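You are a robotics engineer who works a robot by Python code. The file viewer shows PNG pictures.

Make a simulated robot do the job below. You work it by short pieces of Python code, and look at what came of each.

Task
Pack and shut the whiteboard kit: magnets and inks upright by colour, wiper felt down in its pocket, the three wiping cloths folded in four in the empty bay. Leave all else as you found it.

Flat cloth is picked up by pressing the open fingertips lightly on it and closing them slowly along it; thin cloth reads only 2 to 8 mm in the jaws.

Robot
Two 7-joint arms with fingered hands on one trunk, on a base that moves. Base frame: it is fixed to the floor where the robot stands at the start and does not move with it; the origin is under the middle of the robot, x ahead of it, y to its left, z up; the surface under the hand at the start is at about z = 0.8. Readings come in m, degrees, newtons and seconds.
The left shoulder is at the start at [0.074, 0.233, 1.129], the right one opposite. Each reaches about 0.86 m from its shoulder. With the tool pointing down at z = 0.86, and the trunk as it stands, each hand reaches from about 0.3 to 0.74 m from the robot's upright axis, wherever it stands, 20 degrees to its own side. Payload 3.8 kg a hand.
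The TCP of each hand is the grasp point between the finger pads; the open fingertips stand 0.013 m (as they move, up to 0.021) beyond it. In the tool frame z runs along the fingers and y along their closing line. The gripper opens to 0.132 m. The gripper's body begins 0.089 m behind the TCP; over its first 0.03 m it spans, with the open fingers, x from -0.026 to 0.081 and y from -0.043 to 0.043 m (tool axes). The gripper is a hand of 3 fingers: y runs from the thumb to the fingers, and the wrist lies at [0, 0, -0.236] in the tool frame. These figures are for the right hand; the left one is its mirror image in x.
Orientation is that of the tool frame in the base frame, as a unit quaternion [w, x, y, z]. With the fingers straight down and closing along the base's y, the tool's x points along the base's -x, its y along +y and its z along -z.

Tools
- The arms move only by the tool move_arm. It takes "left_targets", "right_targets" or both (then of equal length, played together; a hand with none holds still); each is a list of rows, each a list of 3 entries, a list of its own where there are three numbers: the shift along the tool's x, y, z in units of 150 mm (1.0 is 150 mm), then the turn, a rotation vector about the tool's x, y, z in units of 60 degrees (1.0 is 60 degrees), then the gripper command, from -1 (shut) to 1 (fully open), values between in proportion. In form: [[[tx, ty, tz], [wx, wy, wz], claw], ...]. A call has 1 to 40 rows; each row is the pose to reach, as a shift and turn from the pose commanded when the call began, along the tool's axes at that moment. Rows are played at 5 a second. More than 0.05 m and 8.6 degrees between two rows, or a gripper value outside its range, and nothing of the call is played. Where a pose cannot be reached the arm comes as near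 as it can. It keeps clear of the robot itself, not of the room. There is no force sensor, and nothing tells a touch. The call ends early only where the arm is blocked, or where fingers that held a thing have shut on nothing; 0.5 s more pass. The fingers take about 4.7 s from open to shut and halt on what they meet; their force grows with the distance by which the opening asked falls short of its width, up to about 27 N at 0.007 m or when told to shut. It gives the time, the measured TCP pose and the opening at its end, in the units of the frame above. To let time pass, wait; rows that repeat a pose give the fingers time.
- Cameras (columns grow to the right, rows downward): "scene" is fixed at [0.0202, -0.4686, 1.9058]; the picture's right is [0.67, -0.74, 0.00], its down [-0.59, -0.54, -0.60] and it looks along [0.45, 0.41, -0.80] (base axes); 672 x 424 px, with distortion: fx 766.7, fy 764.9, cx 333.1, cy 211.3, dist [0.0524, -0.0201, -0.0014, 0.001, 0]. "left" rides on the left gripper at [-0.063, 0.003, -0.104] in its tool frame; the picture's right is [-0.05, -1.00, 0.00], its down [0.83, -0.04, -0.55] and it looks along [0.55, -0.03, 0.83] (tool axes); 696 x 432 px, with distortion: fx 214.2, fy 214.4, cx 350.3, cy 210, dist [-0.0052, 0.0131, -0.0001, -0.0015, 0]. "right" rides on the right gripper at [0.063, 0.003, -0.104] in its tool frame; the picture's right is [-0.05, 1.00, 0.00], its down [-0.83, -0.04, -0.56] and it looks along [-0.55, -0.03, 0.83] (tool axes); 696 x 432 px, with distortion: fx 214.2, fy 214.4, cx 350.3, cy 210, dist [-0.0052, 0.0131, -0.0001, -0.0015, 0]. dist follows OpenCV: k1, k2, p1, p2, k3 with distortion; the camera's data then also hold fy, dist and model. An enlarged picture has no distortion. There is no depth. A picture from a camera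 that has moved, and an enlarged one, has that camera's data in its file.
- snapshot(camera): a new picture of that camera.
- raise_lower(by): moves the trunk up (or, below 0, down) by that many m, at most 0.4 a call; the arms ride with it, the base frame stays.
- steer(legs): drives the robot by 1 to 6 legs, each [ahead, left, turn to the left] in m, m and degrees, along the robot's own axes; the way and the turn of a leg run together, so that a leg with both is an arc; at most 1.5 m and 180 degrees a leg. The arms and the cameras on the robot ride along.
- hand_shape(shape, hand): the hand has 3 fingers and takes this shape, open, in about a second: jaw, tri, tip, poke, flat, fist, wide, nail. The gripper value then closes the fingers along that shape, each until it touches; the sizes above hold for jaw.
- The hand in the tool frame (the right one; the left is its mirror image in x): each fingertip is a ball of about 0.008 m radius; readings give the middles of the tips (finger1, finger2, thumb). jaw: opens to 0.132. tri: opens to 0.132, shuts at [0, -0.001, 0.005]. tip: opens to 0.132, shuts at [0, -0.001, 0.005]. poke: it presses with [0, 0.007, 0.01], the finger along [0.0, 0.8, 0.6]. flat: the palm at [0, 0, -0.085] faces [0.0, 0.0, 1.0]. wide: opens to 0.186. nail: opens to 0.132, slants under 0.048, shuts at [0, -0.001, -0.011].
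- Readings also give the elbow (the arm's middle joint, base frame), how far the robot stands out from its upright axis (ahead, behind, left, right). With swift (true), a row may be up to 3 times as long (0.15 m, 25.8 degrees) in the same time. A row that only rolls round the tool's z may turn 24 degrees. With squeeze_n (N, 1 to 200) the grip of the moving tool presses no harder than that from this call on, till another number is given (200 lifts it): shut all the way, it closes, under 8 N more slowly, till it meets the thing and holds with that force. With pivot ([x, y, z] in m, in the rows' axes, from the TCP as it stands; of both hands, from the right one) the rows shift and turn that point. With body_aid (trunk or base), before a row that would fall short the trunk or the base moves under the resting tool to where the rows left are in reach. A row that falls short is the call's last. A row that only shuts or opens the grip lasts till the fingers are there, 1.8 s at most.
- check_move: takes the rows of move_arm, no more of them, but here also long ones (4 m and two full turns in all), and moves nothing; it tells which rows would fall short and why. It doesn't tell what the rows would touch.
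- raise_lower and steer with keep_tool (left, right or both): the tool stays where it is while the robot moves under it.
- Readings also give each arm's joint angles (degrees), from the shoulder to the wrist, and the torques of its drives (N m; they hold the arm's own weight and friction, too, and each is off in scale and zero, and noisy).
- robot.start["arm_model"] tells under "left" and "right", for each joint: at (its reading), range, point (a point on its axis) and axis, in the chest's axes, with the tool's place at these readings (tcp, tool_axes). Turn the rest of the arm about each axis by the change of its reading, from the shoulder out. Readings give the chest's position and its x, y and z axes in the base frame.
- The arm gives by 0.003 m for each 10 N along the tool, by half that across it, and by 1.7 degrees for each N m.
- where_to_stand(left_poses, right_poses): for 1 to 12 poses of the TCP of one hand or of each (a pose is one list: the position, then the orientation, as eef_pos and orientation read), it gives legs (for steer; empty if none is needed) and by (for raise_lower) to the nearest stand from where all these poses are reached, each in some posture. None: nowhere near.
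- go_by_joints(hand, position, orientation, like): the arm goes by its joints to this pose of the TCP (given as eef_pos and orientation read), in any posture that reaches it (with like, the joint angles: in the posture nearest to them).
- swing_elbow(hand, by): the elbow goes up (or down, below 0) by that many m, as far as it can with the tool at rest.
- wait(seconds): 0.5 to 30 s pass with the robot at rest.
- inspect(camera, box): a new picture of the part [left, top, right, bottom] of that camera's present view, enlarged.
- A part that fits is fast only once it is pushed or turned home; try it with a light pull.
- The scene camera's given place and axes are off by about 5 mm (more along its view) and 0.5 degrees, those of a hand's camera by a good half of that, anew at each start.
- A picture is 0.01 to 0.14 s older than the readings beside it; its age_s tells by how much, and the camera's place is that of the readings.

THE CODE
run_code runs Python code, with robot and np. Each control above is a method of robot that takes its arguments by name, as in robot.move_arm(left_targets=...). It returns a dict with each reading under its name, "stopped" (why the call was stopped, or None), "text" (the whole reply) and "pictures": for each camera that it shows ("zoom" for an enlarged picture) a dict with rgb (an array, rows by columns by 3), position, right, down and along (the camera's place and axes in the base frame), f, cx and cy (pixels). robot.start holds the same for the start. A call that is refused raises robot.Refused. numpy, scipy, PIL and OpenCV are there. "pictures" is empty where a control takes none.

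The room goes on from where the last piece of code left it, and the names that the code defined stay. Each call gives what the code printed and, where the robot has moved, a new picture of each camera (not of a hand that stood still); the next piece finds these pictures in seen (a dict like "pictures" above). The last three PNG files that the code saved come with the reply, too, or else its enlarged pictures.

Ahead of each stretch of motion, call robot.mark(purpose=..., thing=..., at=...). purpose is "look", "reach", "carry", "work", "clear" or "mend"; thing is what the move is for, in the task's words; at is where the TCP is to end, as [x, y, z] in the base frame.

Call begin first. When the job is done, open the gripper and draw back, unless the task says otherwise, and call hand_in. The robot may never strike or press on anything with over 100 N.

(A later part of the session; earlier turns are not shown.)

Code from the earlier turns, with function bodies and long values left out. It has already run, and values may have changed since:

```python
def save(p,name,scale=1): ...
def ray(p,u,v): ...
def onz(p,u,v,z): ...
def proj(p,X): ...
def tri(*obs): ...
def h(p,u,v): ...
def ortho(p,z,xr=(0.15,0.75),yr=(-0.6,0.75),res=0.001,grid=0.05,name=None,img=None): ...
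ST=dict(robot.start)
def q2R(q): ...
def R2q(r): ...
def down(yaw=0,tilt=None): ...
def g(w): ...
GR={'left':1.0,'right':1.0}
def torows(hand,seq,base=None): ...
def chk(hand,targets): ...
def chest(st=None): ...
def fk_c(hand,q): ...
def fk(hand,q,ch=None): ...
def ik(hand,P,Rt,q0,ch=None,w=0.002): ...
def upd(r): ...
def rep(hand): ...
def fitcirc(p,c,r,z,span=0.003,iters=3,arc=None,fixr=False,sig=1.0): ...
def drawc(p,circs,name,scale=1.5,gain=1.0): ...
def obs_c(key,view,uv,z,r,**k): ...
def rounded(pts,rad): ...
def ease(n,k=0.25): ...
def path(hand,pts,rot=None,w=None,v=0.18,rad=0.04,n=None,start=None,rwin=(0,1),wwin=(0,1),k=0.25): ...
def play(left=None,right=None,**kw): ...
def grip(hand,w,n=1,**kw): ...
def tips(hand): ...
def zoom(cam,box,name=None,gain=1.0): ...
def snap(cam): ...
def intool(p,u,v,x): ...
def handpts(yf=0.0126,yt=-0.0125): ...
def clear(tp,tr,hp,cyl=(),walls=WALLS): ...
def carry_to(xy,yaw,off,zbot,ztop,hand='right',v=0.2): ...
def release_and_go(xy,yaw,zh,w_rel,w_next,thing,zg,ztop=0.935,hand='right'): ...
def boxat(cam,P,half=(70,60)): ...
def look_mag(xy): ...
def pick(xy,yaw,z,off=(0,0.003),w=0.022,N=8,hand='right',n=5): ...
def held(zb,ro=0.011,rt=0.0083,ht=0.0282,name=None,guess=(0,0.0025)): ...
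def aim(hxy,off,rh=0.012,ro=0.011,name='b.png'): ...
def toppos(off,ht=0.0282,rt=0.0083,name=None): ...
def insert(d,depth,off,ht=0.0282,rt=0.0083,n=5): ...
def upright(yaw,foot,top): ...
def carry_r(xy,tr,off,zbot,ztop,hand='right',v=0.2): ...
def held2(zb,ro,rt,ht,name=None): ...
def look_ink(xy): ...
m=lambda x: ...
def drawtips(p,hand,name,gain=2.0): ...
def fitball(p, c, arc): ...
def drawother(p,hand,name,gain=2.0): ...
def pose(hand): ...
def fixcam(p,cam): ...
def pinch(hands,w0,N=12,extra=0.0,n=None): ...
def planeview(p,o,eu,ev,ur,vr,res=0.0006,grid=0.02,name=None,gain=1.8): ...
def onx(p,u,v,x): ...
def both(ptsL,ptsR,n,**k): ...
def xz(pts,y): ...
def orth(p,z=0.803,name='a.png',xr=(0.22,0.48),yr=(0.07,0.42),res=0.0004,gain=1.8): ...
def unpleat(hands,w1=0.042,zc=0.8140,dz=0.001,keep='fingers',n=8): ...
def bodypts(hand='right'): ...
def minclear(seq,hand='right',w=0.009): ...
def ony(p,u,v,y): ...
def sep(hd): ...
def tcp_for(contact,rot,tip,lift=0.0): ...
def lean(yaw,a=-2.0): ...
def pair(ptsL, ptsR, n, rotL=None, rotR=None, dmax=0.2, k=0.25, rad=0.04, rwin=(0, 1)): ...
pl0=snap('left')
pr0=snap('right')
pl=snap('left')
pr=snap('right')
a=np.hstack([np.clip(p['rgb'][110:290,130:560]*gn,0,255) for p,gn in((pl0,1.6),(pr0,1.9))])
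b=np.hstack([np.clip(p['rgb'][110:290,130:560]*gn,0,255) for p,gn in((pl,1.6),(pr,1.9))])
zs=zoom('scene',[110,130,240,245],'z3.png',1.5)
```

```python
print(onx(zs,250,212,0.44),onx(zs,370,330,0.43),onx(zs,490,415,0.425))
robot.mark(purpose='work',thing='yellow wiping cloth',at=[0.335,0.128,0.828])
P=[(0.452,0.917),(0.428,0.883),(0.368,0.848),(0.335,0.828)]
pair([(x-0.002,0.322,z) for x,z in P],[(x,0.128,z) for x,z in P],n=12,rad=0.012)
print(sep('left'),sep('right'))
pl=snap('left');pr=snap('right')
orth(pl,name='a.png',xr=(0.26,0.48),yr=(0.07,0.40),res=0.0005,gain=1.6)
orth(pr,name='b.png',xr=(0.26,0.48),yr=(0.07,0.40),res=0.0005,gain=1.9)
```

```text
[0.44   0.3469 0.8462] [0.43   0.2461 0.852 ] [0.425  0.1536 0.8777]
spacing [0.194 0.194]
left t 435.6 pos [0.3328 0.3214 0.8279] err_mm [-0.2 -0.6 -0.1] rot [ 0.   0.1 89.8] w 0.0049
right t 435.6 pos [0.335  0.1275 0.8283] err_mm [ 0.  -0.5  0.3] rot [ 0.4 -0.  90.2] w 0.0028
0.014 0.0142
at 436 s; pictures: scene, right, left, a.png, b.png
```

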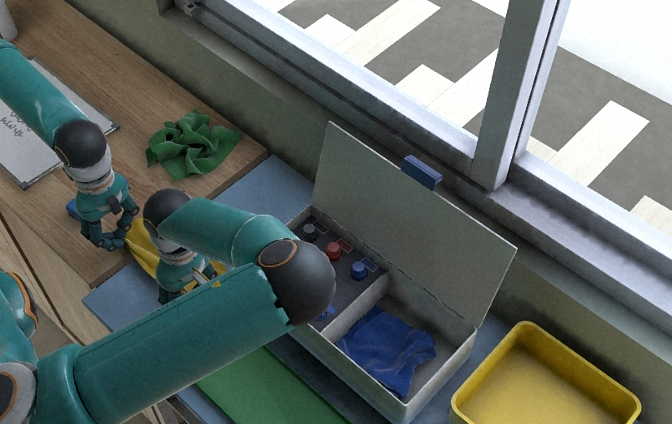

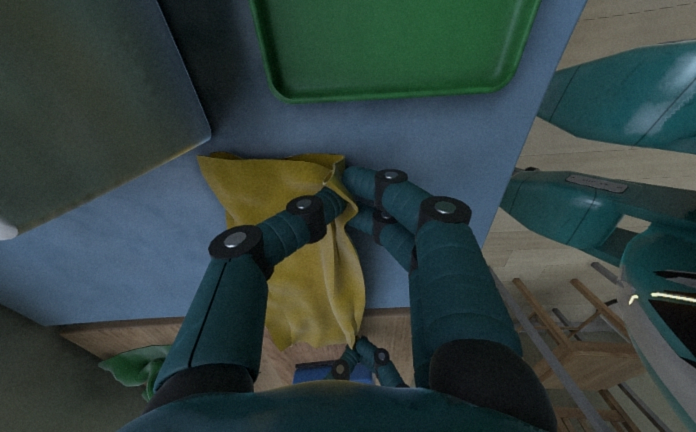

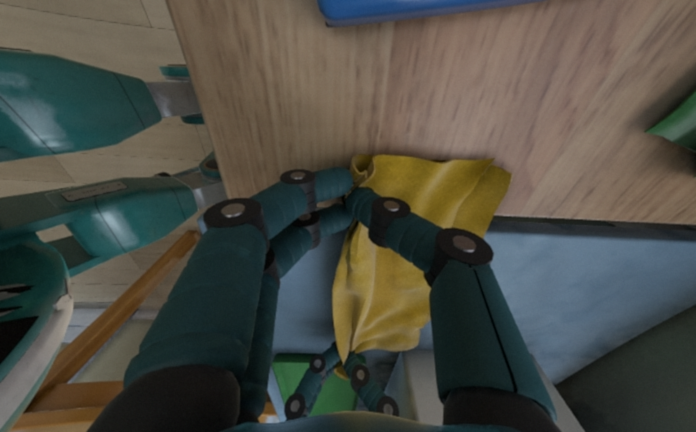

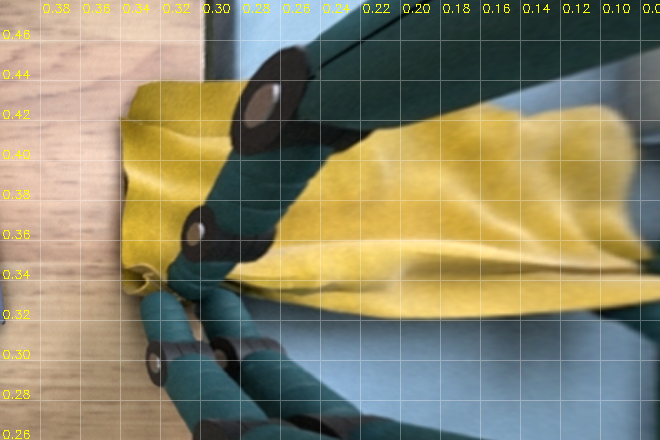

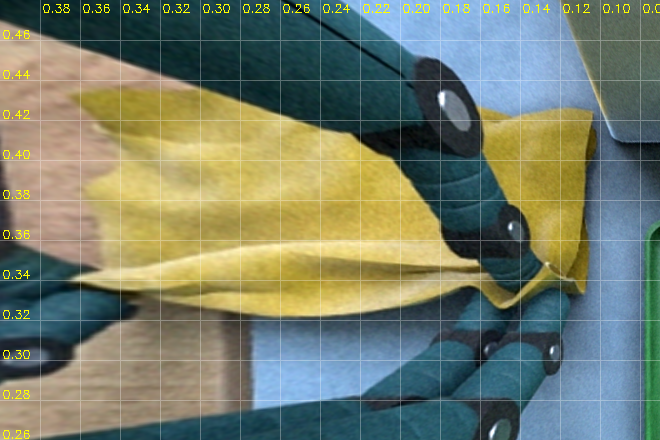

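```python
robot.mark(purpose='clear',thing='yellow wiping cloth',at=[0.37,0.222,0.895])
def release_strip(xc=0.365):
    seq={}
    for hd in('left','right'):
        p0,r0=pose(hd)
        s=[(p0+[-0.004,0,0],r0,g(0.02)),(p0+[-0.012,0,0.003],r0,g(0.028)),(p0+[-0.028,0,0.006],r0,g(0.028)),(p0+[-0.046,0,0.012],r0,g(0.028)),(p0+[-0.058,0,0.03],r0,g(0.028))]
        if hd=='left': s+=path(hd,[p0+[-0.055,0.02,0.07],(0.35,0.43,0.92)],w=0.04,start=s[-1],rad=0.03,n=8)
        else: s+=path(hd,[p0+[-0.045,0.01,0.07],(xc,0.222,0.895)],rot=down(2),w=0.078,start=s[-1],rad=0.03,n=14)
        seq[hd]=s
    play(**seq)
release_strip()
pl=snap('left');pr=snap('right')
orth(pl,name='a.png',xr=(0.26,0.48),yr=(0.07,0.40),res=0.0005,gain=1.6,z=0.805)
orth(pr,name='b.png',xr=(0.26,0.48),yr=(0.07,0.40),res=0.0005,gain=1.9,z=0.805)
zr=zoom('right',[170,30,540,250],'z2.png',2.0)
```

```text
left t 439.8 pos [0.3497 0.4299 0.9196] err_mm [-0.3 -0.1 -0.4] rot [ 0.1  0.3 89.8] w 0.038
right t 439.8 pos [0.366  0.222  0.8944] err_mm [ 1.   0.  -0.6] rot [-0.5 -0.1  1.8] w 0.0774
at 440 s; pictures: scene, right, left, a.png, b.png, z2.png
```

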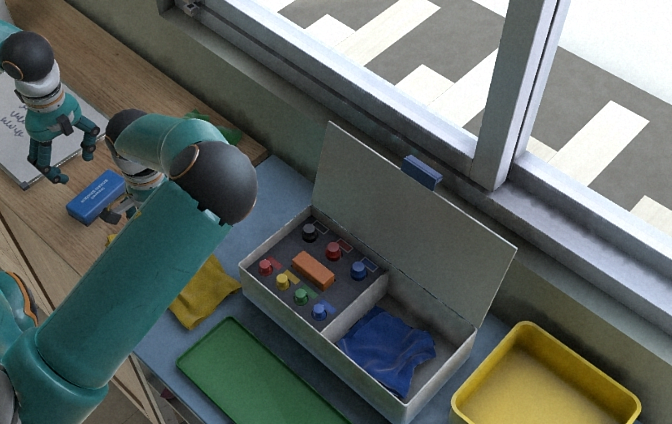

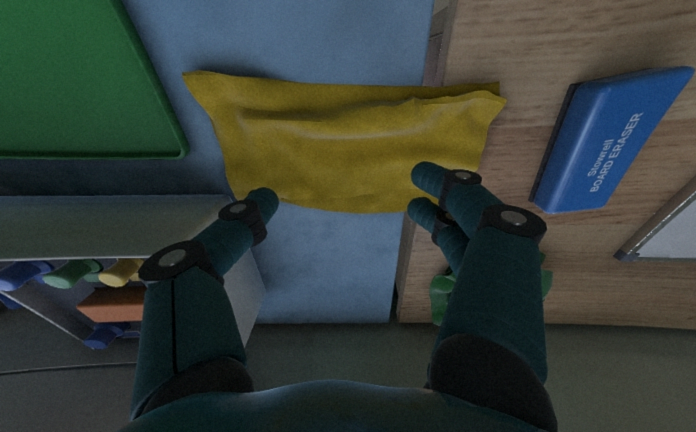

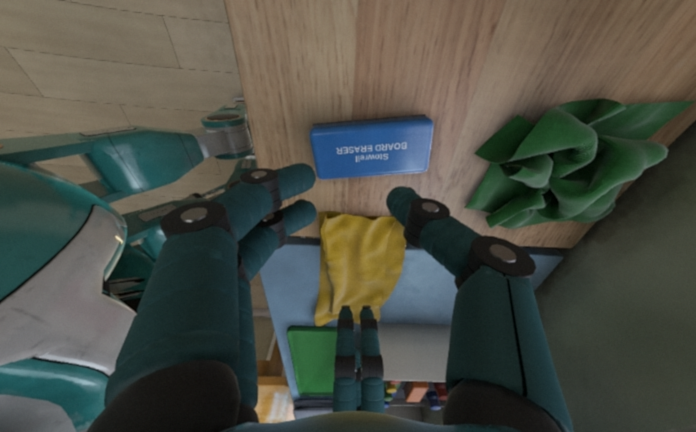

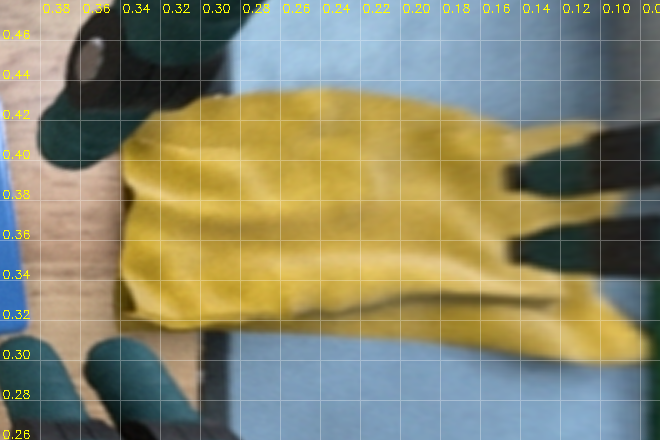

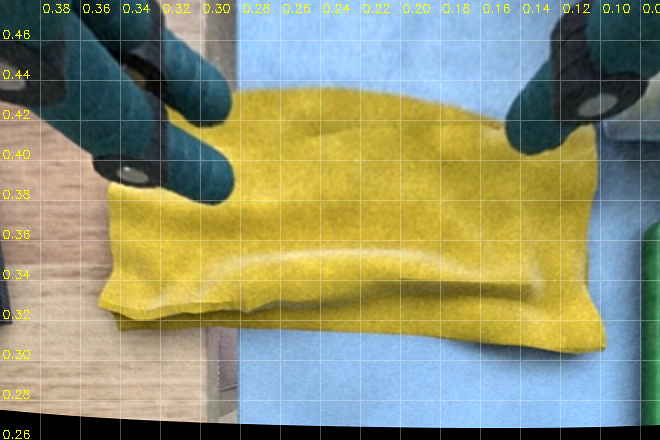

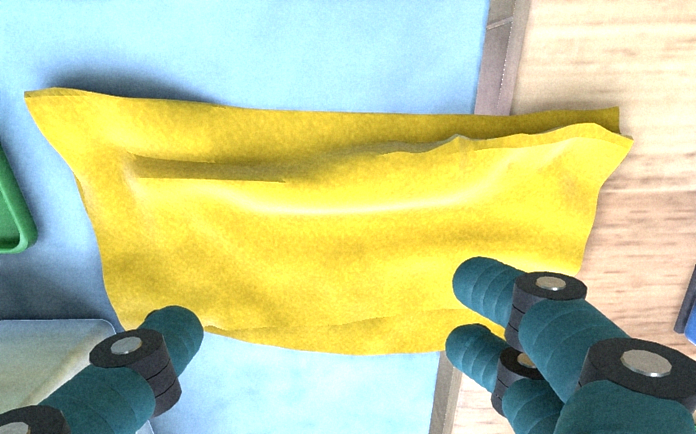

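```python
robot.mark(purpose='reach',thing='yellow wiping cloth',at=[0.368,0.222,0.812])
play(right=path('right',[(0.368,0.222,0.84),(0.368,0.222,0.8125)],rot=down(0.5),w=0.078,n=5,rad=0.01))
print(ST['right_fingertips'])
robot.mark(purpose='work',thing='yellow wiping cloth',at=[0.368,0.222,0.812])
def widepinch(N=14):
    p0,r0=pose('right')
    ws=np.linspace(0.078,0.010,14)
    s=[(p0+[0,0,-0.0012*min(1,(i+1)/2)-0.0006*i/13],r0,g(w)) for i,w in enumerate(ws)]+[(p0+[0,0,-0.0018],r0,-1.0)]
    play(right=s,squeeze_n=N)
    print(sep('right'),ST['right_fingertips'])
widepinch()
pr=snap('right');orth(pr,name='b.png',xr=(0.26,0.48),yr=(0.07,0.40),res=0.0005,gain=1.9,z=0.805)
zl=zoom('left',[280,190,440,350],'z1.png',1.6)
```

```text
right t 441.3 pos [0.3673 0.2235 0.8155] err_mm [-0.7  1.5  3. ] rot [ 0.6 -0.2  0.7] w 0.0769
[[0.0124, 0.0463, 0.0049], [-0.0121, 0.0452, 0.0047], [0.0002, -0.0481, 0.0038]]
right t 446.6 pos [0.3683 0.2241 0.8139] err_mm [1.  0.6 0.2] rot [ 0.6 -0.2  0.7] w 0.0124
0.0192 [[0.0121, 0.0082, 0.003], [-0.0114, 0.0099, 0.0029], [0.0008, -0.0101, 0.0023]]
at 447 s; pictures: scene, right, b.png, z1.png
```

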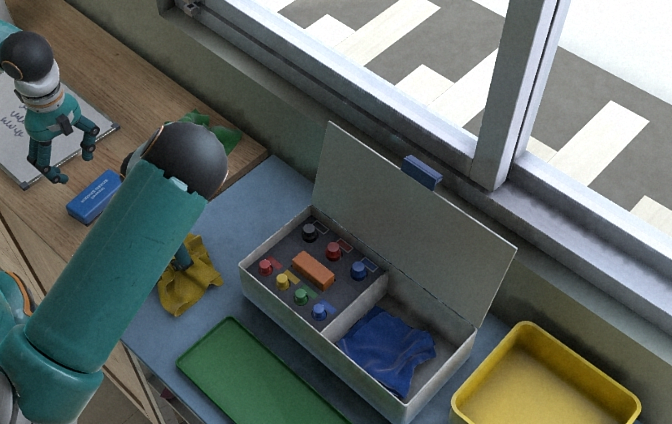

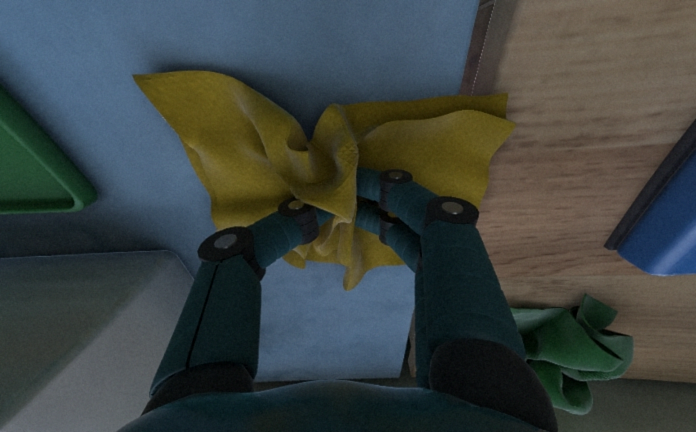

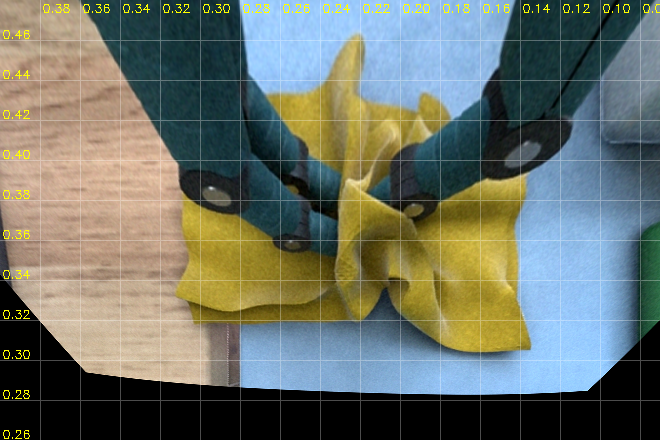

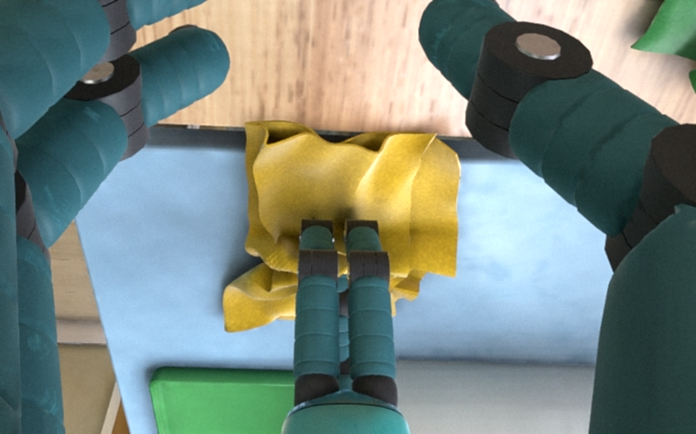

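```python
robot.mark(purpose='carry',thing='yellow wiping cloth',at=[0.495,-0.18,0.84])
play(right=path('right',[(0.368,0.224,0.90),(0.378,0.212,0.96)],rot=down(0),n=7))
print(sep('right'))
zr=zoom('right',[220,50,460,300],'z2.png',2.0)
zl=zoom('left',[270,260,430,430],'z1.png',1.7)
```

```text
right t 448.7 pos [0.3776 0.2113 0.9567] err_mm [-0.4 -0.7 -3.3] rot [-0.6  0.1 -0.5] w 0.0105
0.0184
at 449 s; pictures: scene, right, z2.png, z1.png
```

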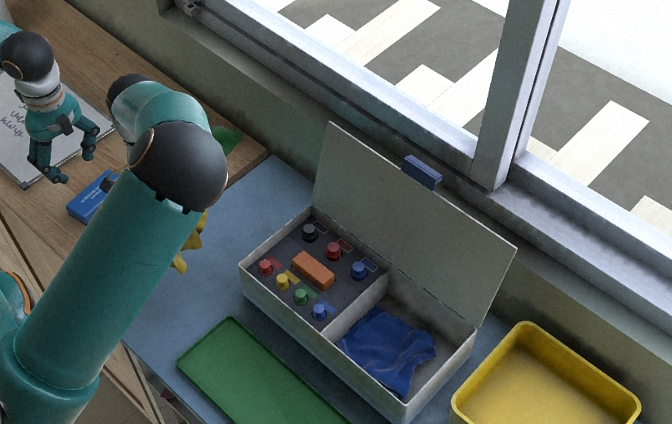

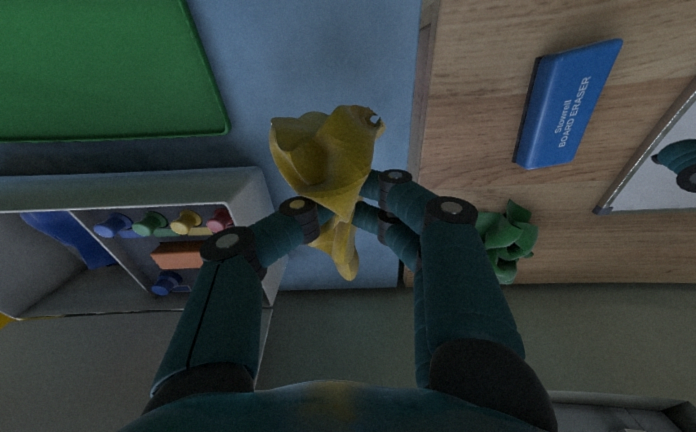

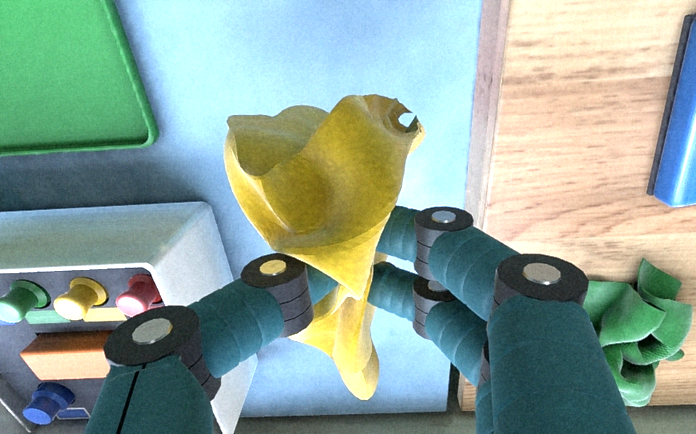

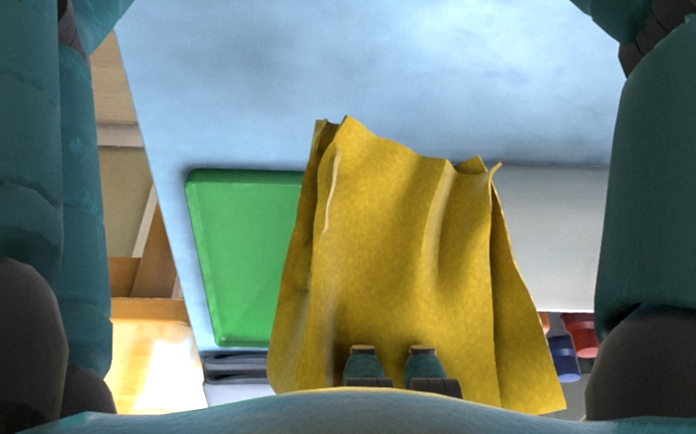

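```python
s=path('right',[(0.41,0.16,0.99),(0.492,0.02,0.99),(0.494,-0.035,0.98),(0.495,-0.068,0.935)],rot=down(0),v=0.16,rad=0.03)
s+=path('right',[(0.495,-0.125,0.893),(0.495,-0.182,0.845)],start=s[-1],v=0.10,rad=0.015)
print(minclear(s,'right',0.01))
play(right=s);print(sep('right'))
zr=zoom('right',[220,50,560,300],'z2.png',2.1)
```

```text
(np.float64(0.0161), 18, 25)
right t 455.1 pos [ 0.4957 -0.181   0.8442] err_mm [ 0.7  1.  -0.8] rot [-0.2  0.1 -0.1] w 0.0105
0.0184
at 455 s; pictures: scene, right, z2.png
```

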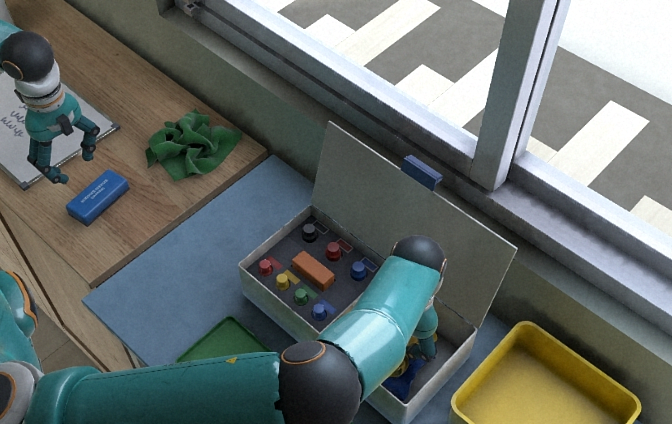

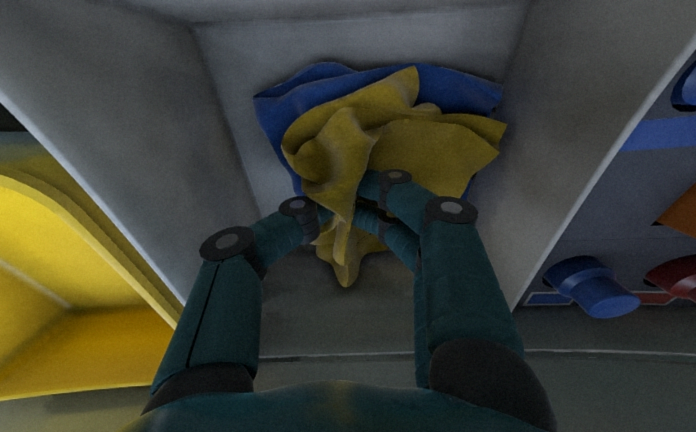

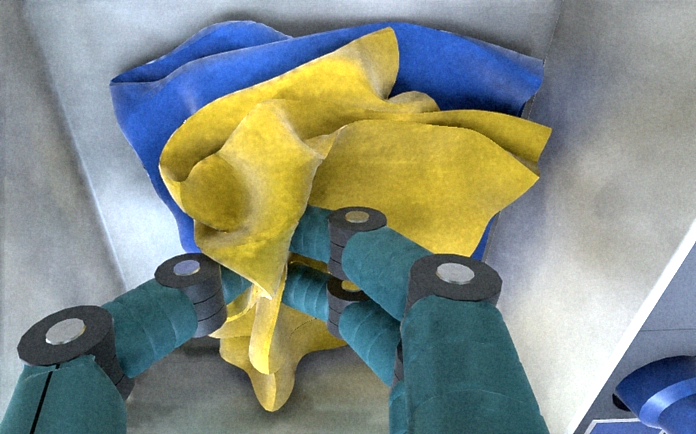

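```python
orth(zr,name='b.png',xr=(0.40,0.59),yr=(-0.27,-0.07),res=0.0003,gain=2.1,z=0.82)
zr2=zoom('right',[360,55,520,215],'z1.png',2.2)
zs=zoom('scene',[370,310,460,410],'z3.png',1.8)
```

```text
at 455 s; pictures: b.png, z1.png, z3.png
```

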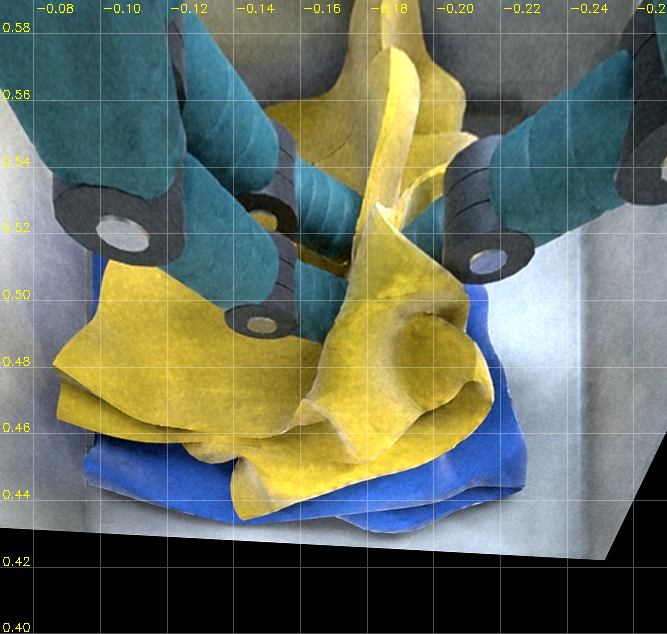

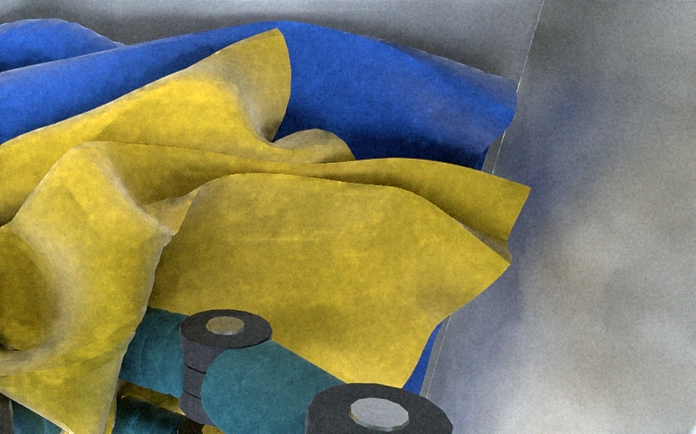

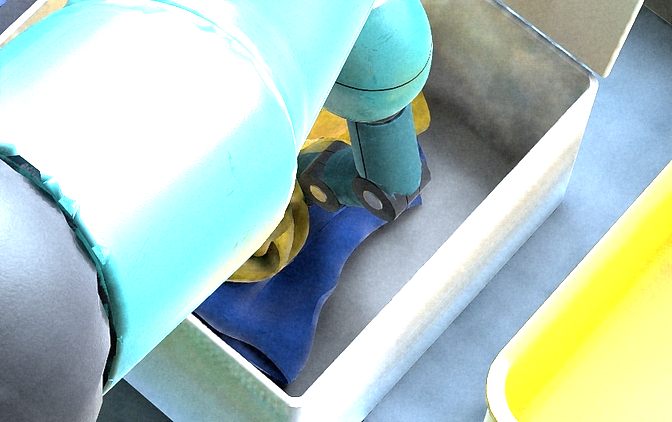

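```python
robot.mark(purpose='clear',thing='yellow wiping cloth',at=[0.48,-0.19,0.96])
p0,r0=pose('right')
s=[(np.array([0.495,-0.186,0.839]),r0,GR['right']),(np.array([0.495,-0.187,0.839]),r0,g(0.02)),(np.array([0.495,-0.187,0.846]),r0,g(0.028))]
s+=path('right',[(0.495,-0.189,0.862),(0.495,-0.207,0.888),(0.494,-0.226,0.925),(0.48,-0.19,0.96)],start=s[-1],v=0.10,rad=0.01)
mc=minclear(s,'right',0.028);print(mc)
if mc[0]>-0.002:
    play(right=s)
    pr=snap('right')
    zr=zoom('right',[280,55,480,215],'z2.png',2.2)
    orth(zr,name='b.png',xr=(0.40,0.59),yr=(-0.27,-0.07),res=0.0003,gain=2.2,z=0.822)
```

```text
(np.float64(0.0007), 6, 13)
right t 458.0 pos [ 0.4797 -0.1903  0.9595] err_mm [-0.3 -0.3 -0.5] rot [ 0.1 -0.3  0.3] w 0.029
at 458 s; pictures: scene, right, z2.png, b.png
```

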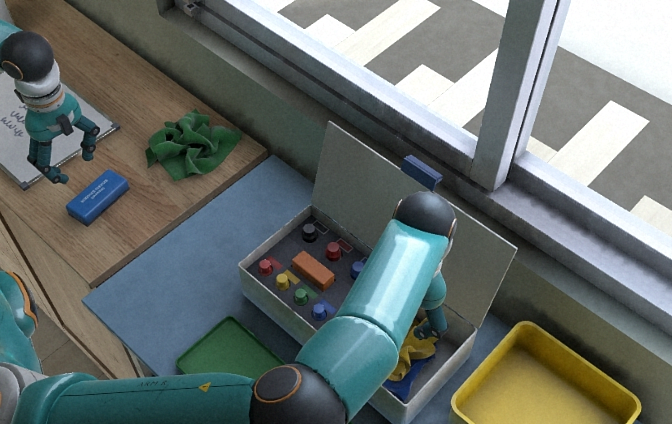

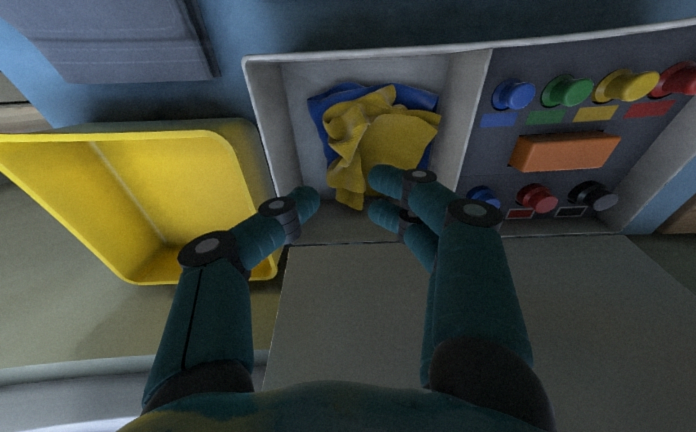

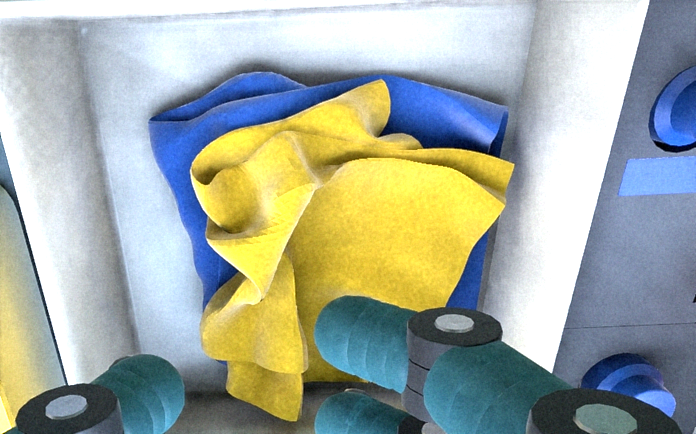

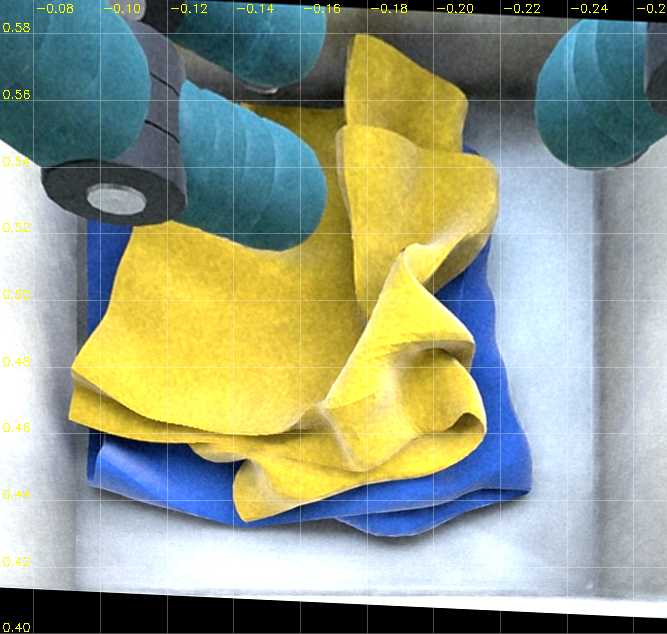

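```python
robot.mark(purpose='mend',thing='yellow wiping cloth',at=[0.485,-0.13,0.90])
zA=zr
play(right=path('right',[(0.485,-0.135,0.915)],rot=down(90),w=0.02))
zB=zoom('right',[240,70,460,260],'z2.png',2.2)
zs=zoom('scene',[350,300,460,410],'z3.png',1.8)
```

```text
right t 461.6 pos [ 0.4854 -0.1355  0.9158] err_mm [ 0.4 -0.5  0.8] rot [ 0.1  0.3 89.8] w 0.0208
at 462 s; pictures: scene, right, z2.png, z3.png
```

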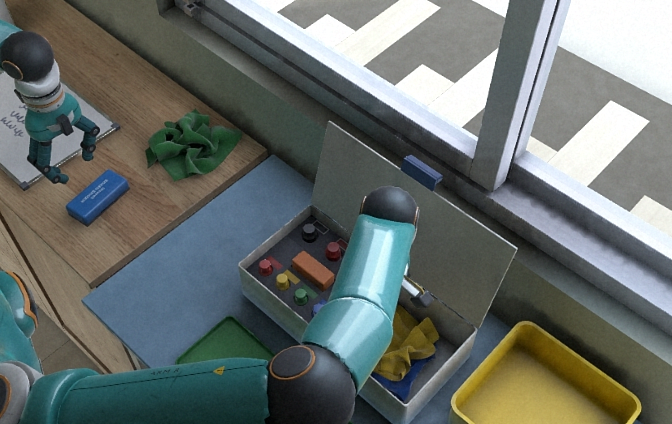

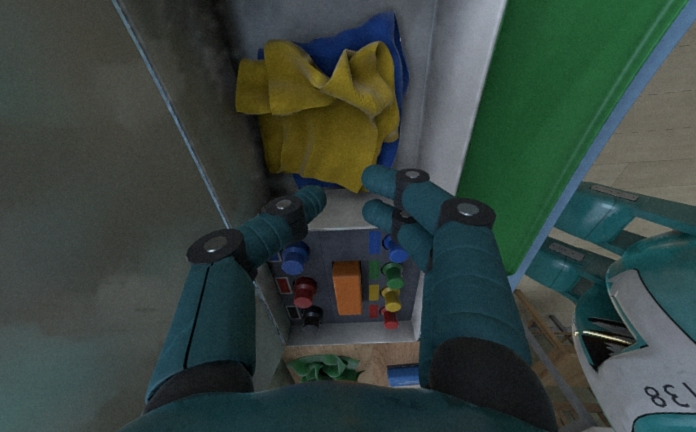

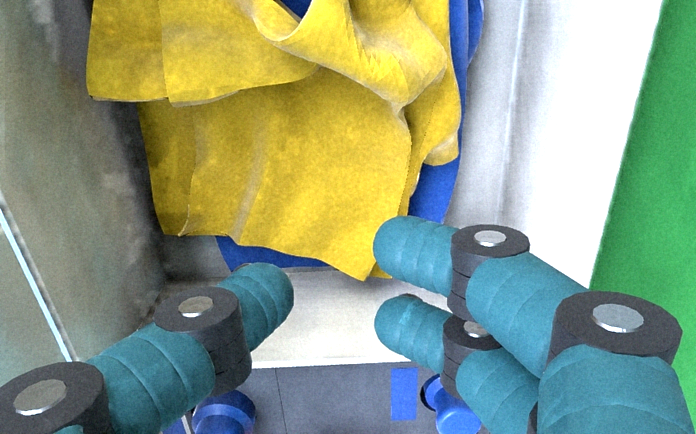

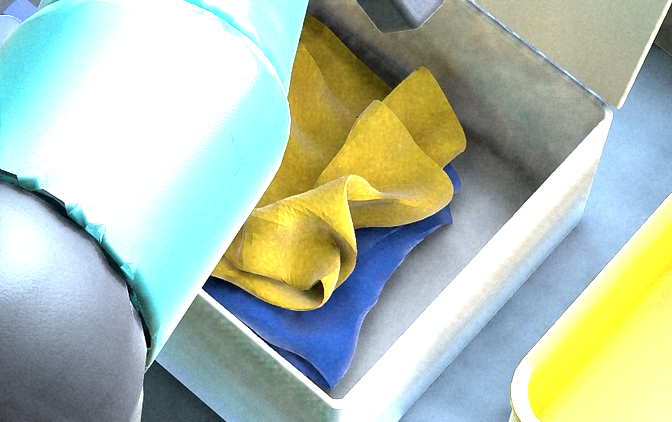

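```python
zB=zoom('right',[220,5,430,200],'z2.png',2.2)
print('peak',tri((zA,258,302),(zs,350,177)))
print('far outer',tri((zA,296,420),(zs,423,67)))
print('far top',tri((zA,303,373),(zs,376,101)))
print('near loop',tri((zA,192,172),(zs,318,308)))
```

```text
peak (array([ 0.497 , -0.1907,  0.8652]), [0.0012, 0.0012])
far outer (array([ 0.561 , -0.1774,  0.8498]), [0.0002, 0.0002])
far top (array([ 0.5333, -0.1746,  0.856 ]), [0.0002, 0.0002])
near loop (array([ 0.4562, -0.2114,  0.8411]), [0.002, 0.002])
at 462 s; pictures: z2.png
```

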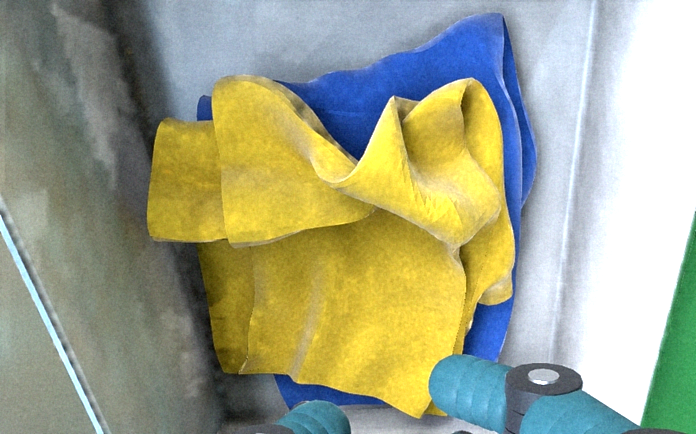

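```python
robot.mark(purpose='work',thing='yellow wiping cloth',at=[0.497,-0.218,0.83])
r1=down(90)
s=path('right',[(0.497,-0.135,0.86),(0.497,-0.15,0.845),(0.497,-0.185,0.849),(0.497,-0.208,0.848),(0.497,-0.22,0.84)],rot=r1,w=0.03,v=0.07,rad=0.008,wwin=(0,0.2))
s+=[(np.array([0.497,-0.221,z]),r1,g(0.03)) for z in(0.83,0.825)]
s+=path('right',[(0.497,-0.22,0.86),(0.487,-0.15,0.92)],start=s[-1],rad=0.015,v=0.14)
mc=minclear(s,'right',0.03);print(mc)
if mc[0]>0.0:
    play(right=s)
    zB=zoom('right',[220,15,440,215],'z2.png',2.2)
    zs=zoom('scene',[350,300,460,410],'z3.png',1.8)
```

```text
(np.float64(0.0067), 16, 24)
right t 466.8 pos [ 0.4868 -0.1499  0.9196] err_mm [-0.2  0.1 -0.4] rot [ 0.1 -0.3 89.8] w 0.0295
at 467 s; pictures: scene, right, z2.png, z3.png
```

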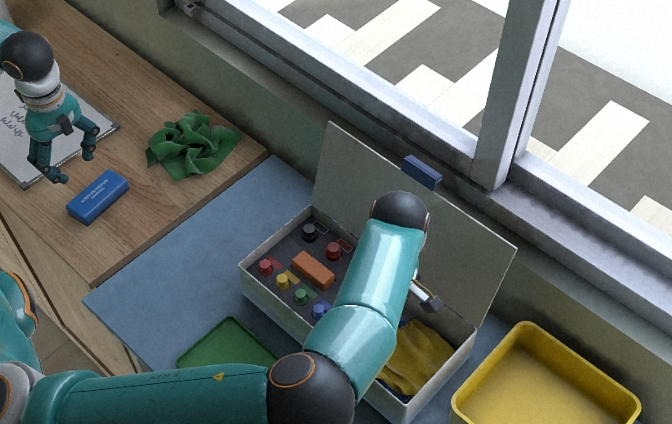

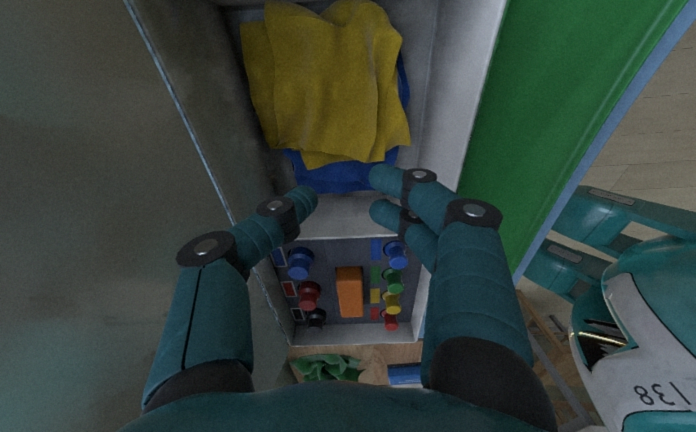

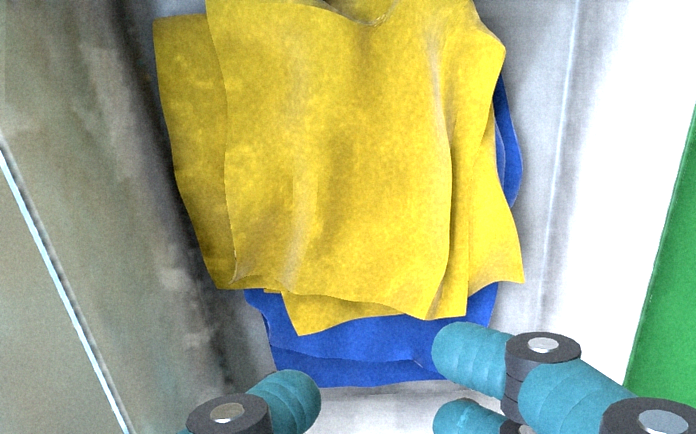

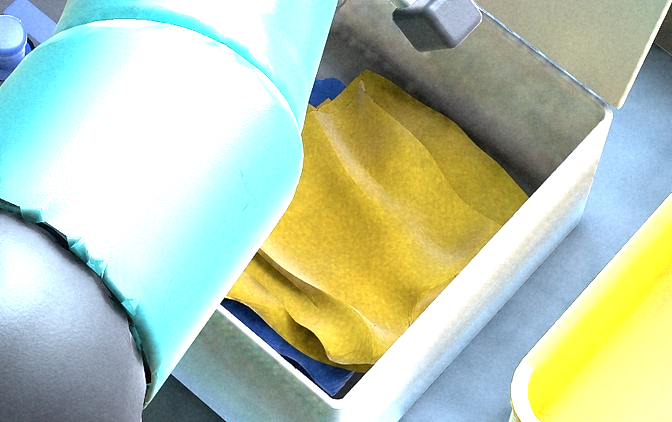

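```python
pr=snap('right');orth(pr,name='b.png',xr=(0.40,0.59),yr=(-0.27,-0.07),res=0.0003,gain=2.0,z=0.822)
zg=zoom('scene',[135,95,255,195],'z1.png',1.6)
zl=zoom('left',[450,80,696,245],'z3.png',1.7)
```

```text
at 467 s; pictures: b.png, z1.png, z3.png
```

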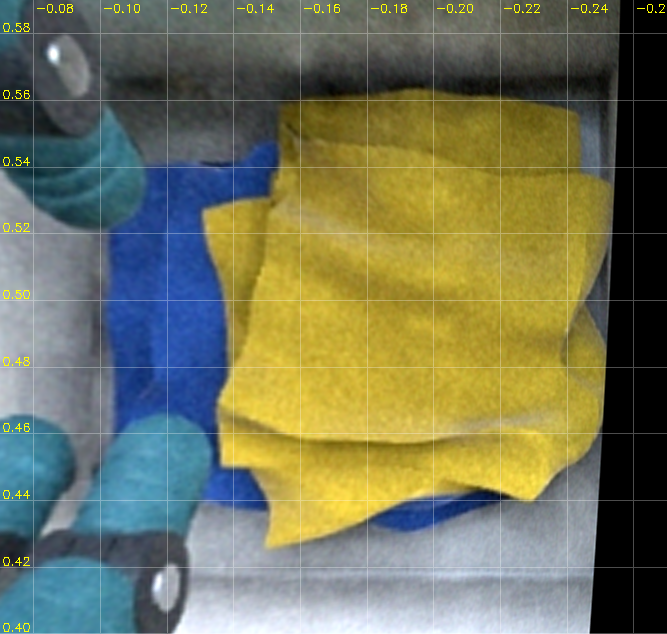

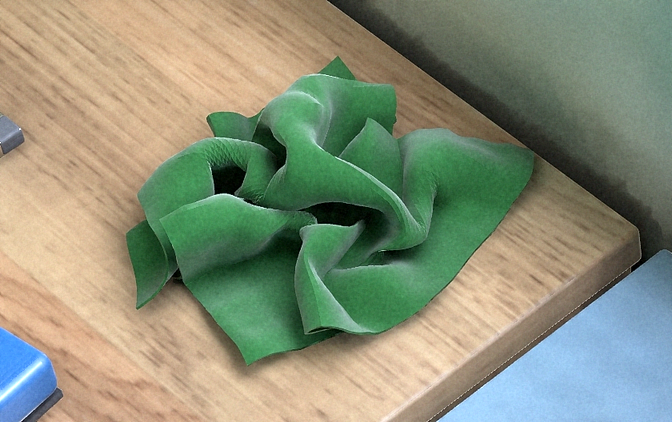

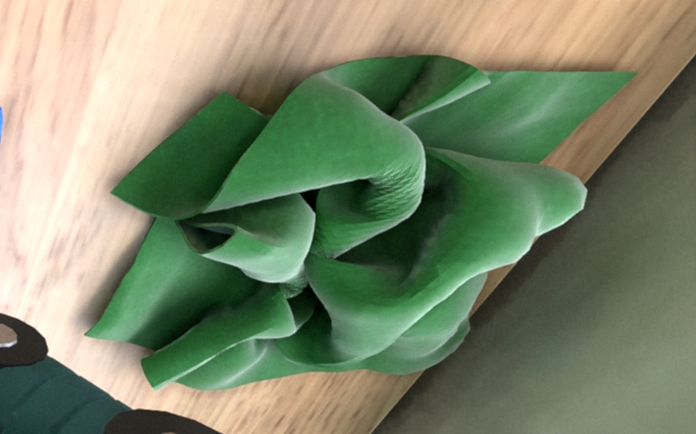

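```python
print(chk('right',[(np.array([0.47,0.0,0.97]),down(90)),(np.array([0.48,0.33,0.91]),down(90)),(np.array([0.525,0.385,0.811]),down(90))])[:200])
print(chk('left',[(np.array([0.47,0.49,0.91]),down(90)),(np.array([0.53,0.47,0.811]),down(90))])[:200])
robot.mark(purpose='reach',thing='green wiping cloth',at=[0.49,0.345,0.89])
sR=path('right',[(0.48,-0.10,0.955),(0.47,0.15,0.95),(0.485,0.345,0.89)],rot=down(90),w=0.04,v=0.22)
sL=path('left',[(0.47,0.505,0.90)],rot=down(90),w=0.04,n=12)
play(left=sL,right=sR)
zl=zoom('left',[320,150,580,340],'z1.png',1.7)
zr=zoom('right',[130,130,390,320],'z2.png',2.0)
orth(zg,name='a.png',xr=(0.46,0.68),yr=(0.32,0.54),res=0.0003,gain=1.7)
```

```text
right hand would fall short: row 3 (row 3: the arm is stretched; short by 0.032 m and 0.0 degrees; the last pose is in reach with the trunk moved by -0.1 m; with body_aid the robot looks for a place f
every row is in reach
left fingertips at the last pose, as now bent (base frame): [[0.496, 0.483, 0.804], [0.496, 0.459, 0.804], [0.553, 0.472, 0.806]]
left t 470.3 pos [0.47   0.5056 0.8999] err_mm [ 0.   0.6 -0.1] rot [ 0.1  0.3 90.3] w 0.0381
right t 470.3 pos [0.4841 0.3449 0.8876] err_mm [-0.9 -0.1 -2.4] rot [-0.   0.3 90.3] w 0.0384
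at 470 s; pictures: scene, right, left, z1.png, z2.png, a.png
```

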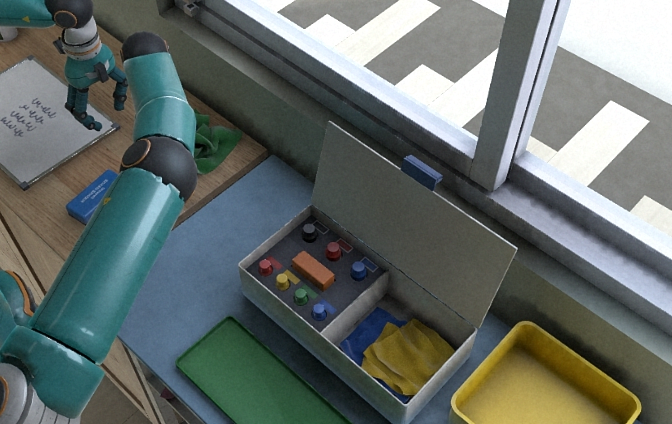

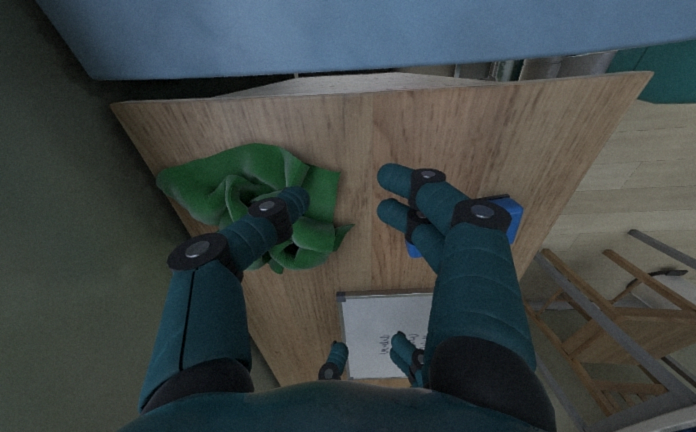

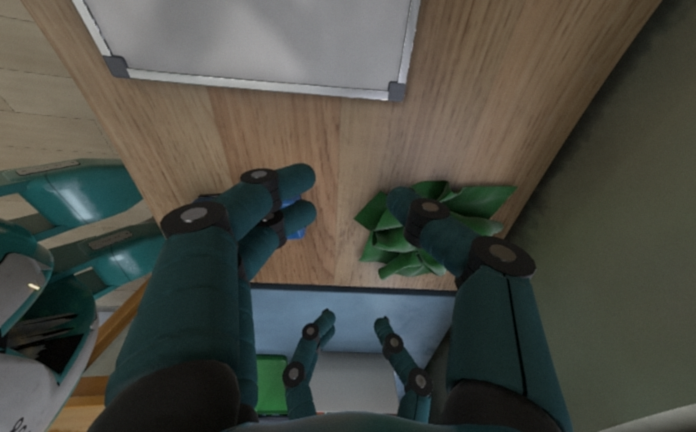

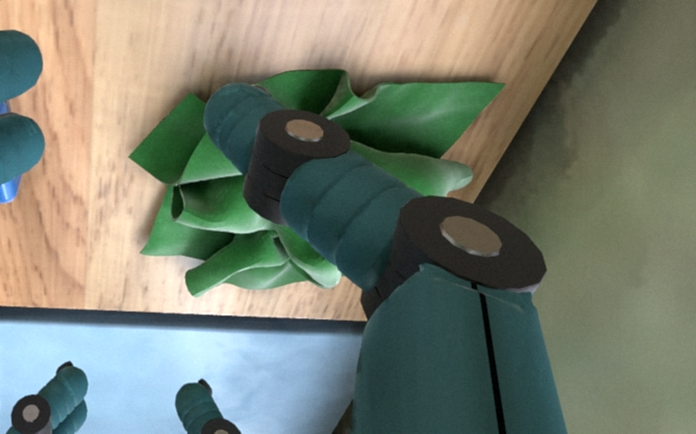

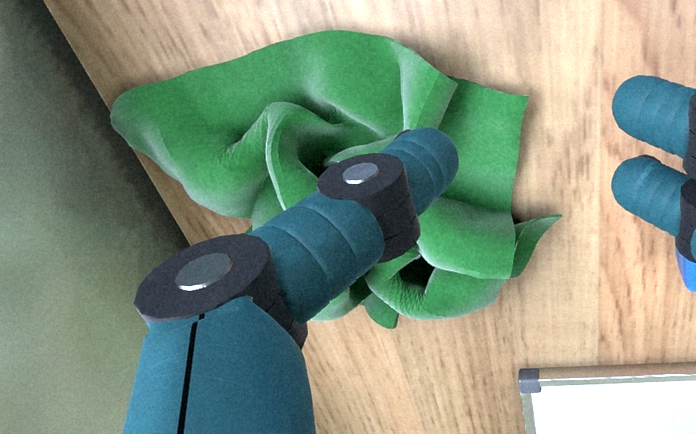

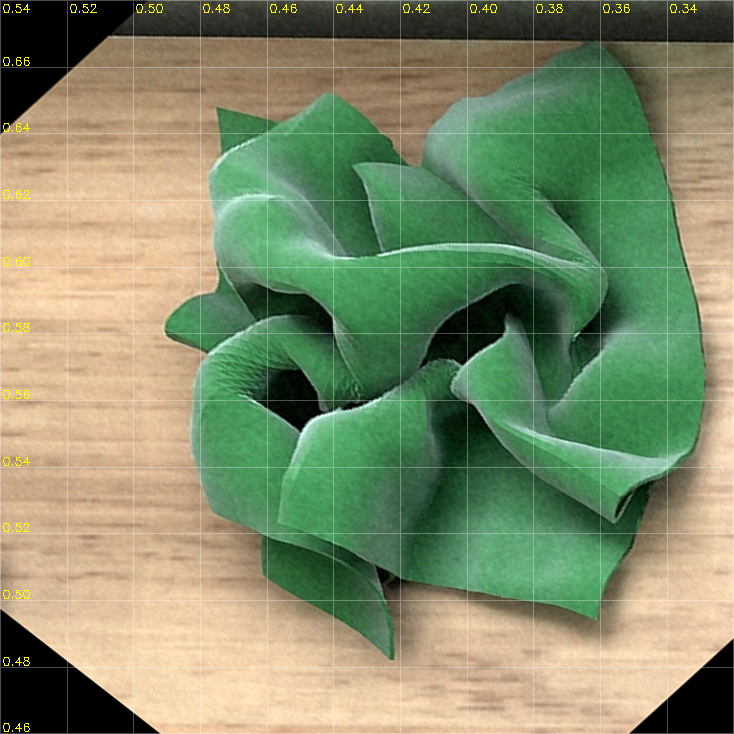

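```python
print([onz(zr,u,v,0.802).round(4) for u,v in((529,96),(457,79),(512,210))])
print(tri((zr,529,96),(zl,140,253)),tri((zr,529,96),(zg,247,364)))
robot.mark(purpose='reach',thing='green wiping cloth',at=[0.513,0.395,0.811])
sR=path('right',[(0.47,0.25,0.93),(0.46,0.16,0.93)],rot=down(150),n=13)
pL,rL=pose('left')
sL=[(pL,rL,GR['left'])]+path('left',[(0.50,0.44,0.90),(0.508,0.395,0.868)],rot=lean(172,-1.5),w=0.038)
play(left=sL,right=sR)
zl=zoom('left',[230,70,490,290],'z1.png',1.8)
orth(zl,name='a.png',xr=(0.46,0.60),yr=(0.32,0.48),res=0.00025,gain=1.8,z=0.802)
```

```text
[array([0.489 , 0.3628, 0.802 ]), array([0.5179, 0.354 , 0.802 ]), array([0.5014, 0.4215, 0.802 ])]
(array([0.4885, 0.3597, 0.8094]), [0.0, 0.0]) (array([0.4897, 0.3567, 0.8119]), [0.0022, 0.0022])
left t 474.1 pos [0.5081 0.3947 0.8682] err_mm [ 0.1 -0.3  0.2] rot [ -0.2   2.2 171.7] w 0.0365
right t 474.1 pos [0.4597 0.16   0.9305] err_mm [-0.3  0.   0.5] rot [  0.2   0.2 149.7] w 0.0385
at 474 s; pictures: scene, right, left, z1.png, a.png
```

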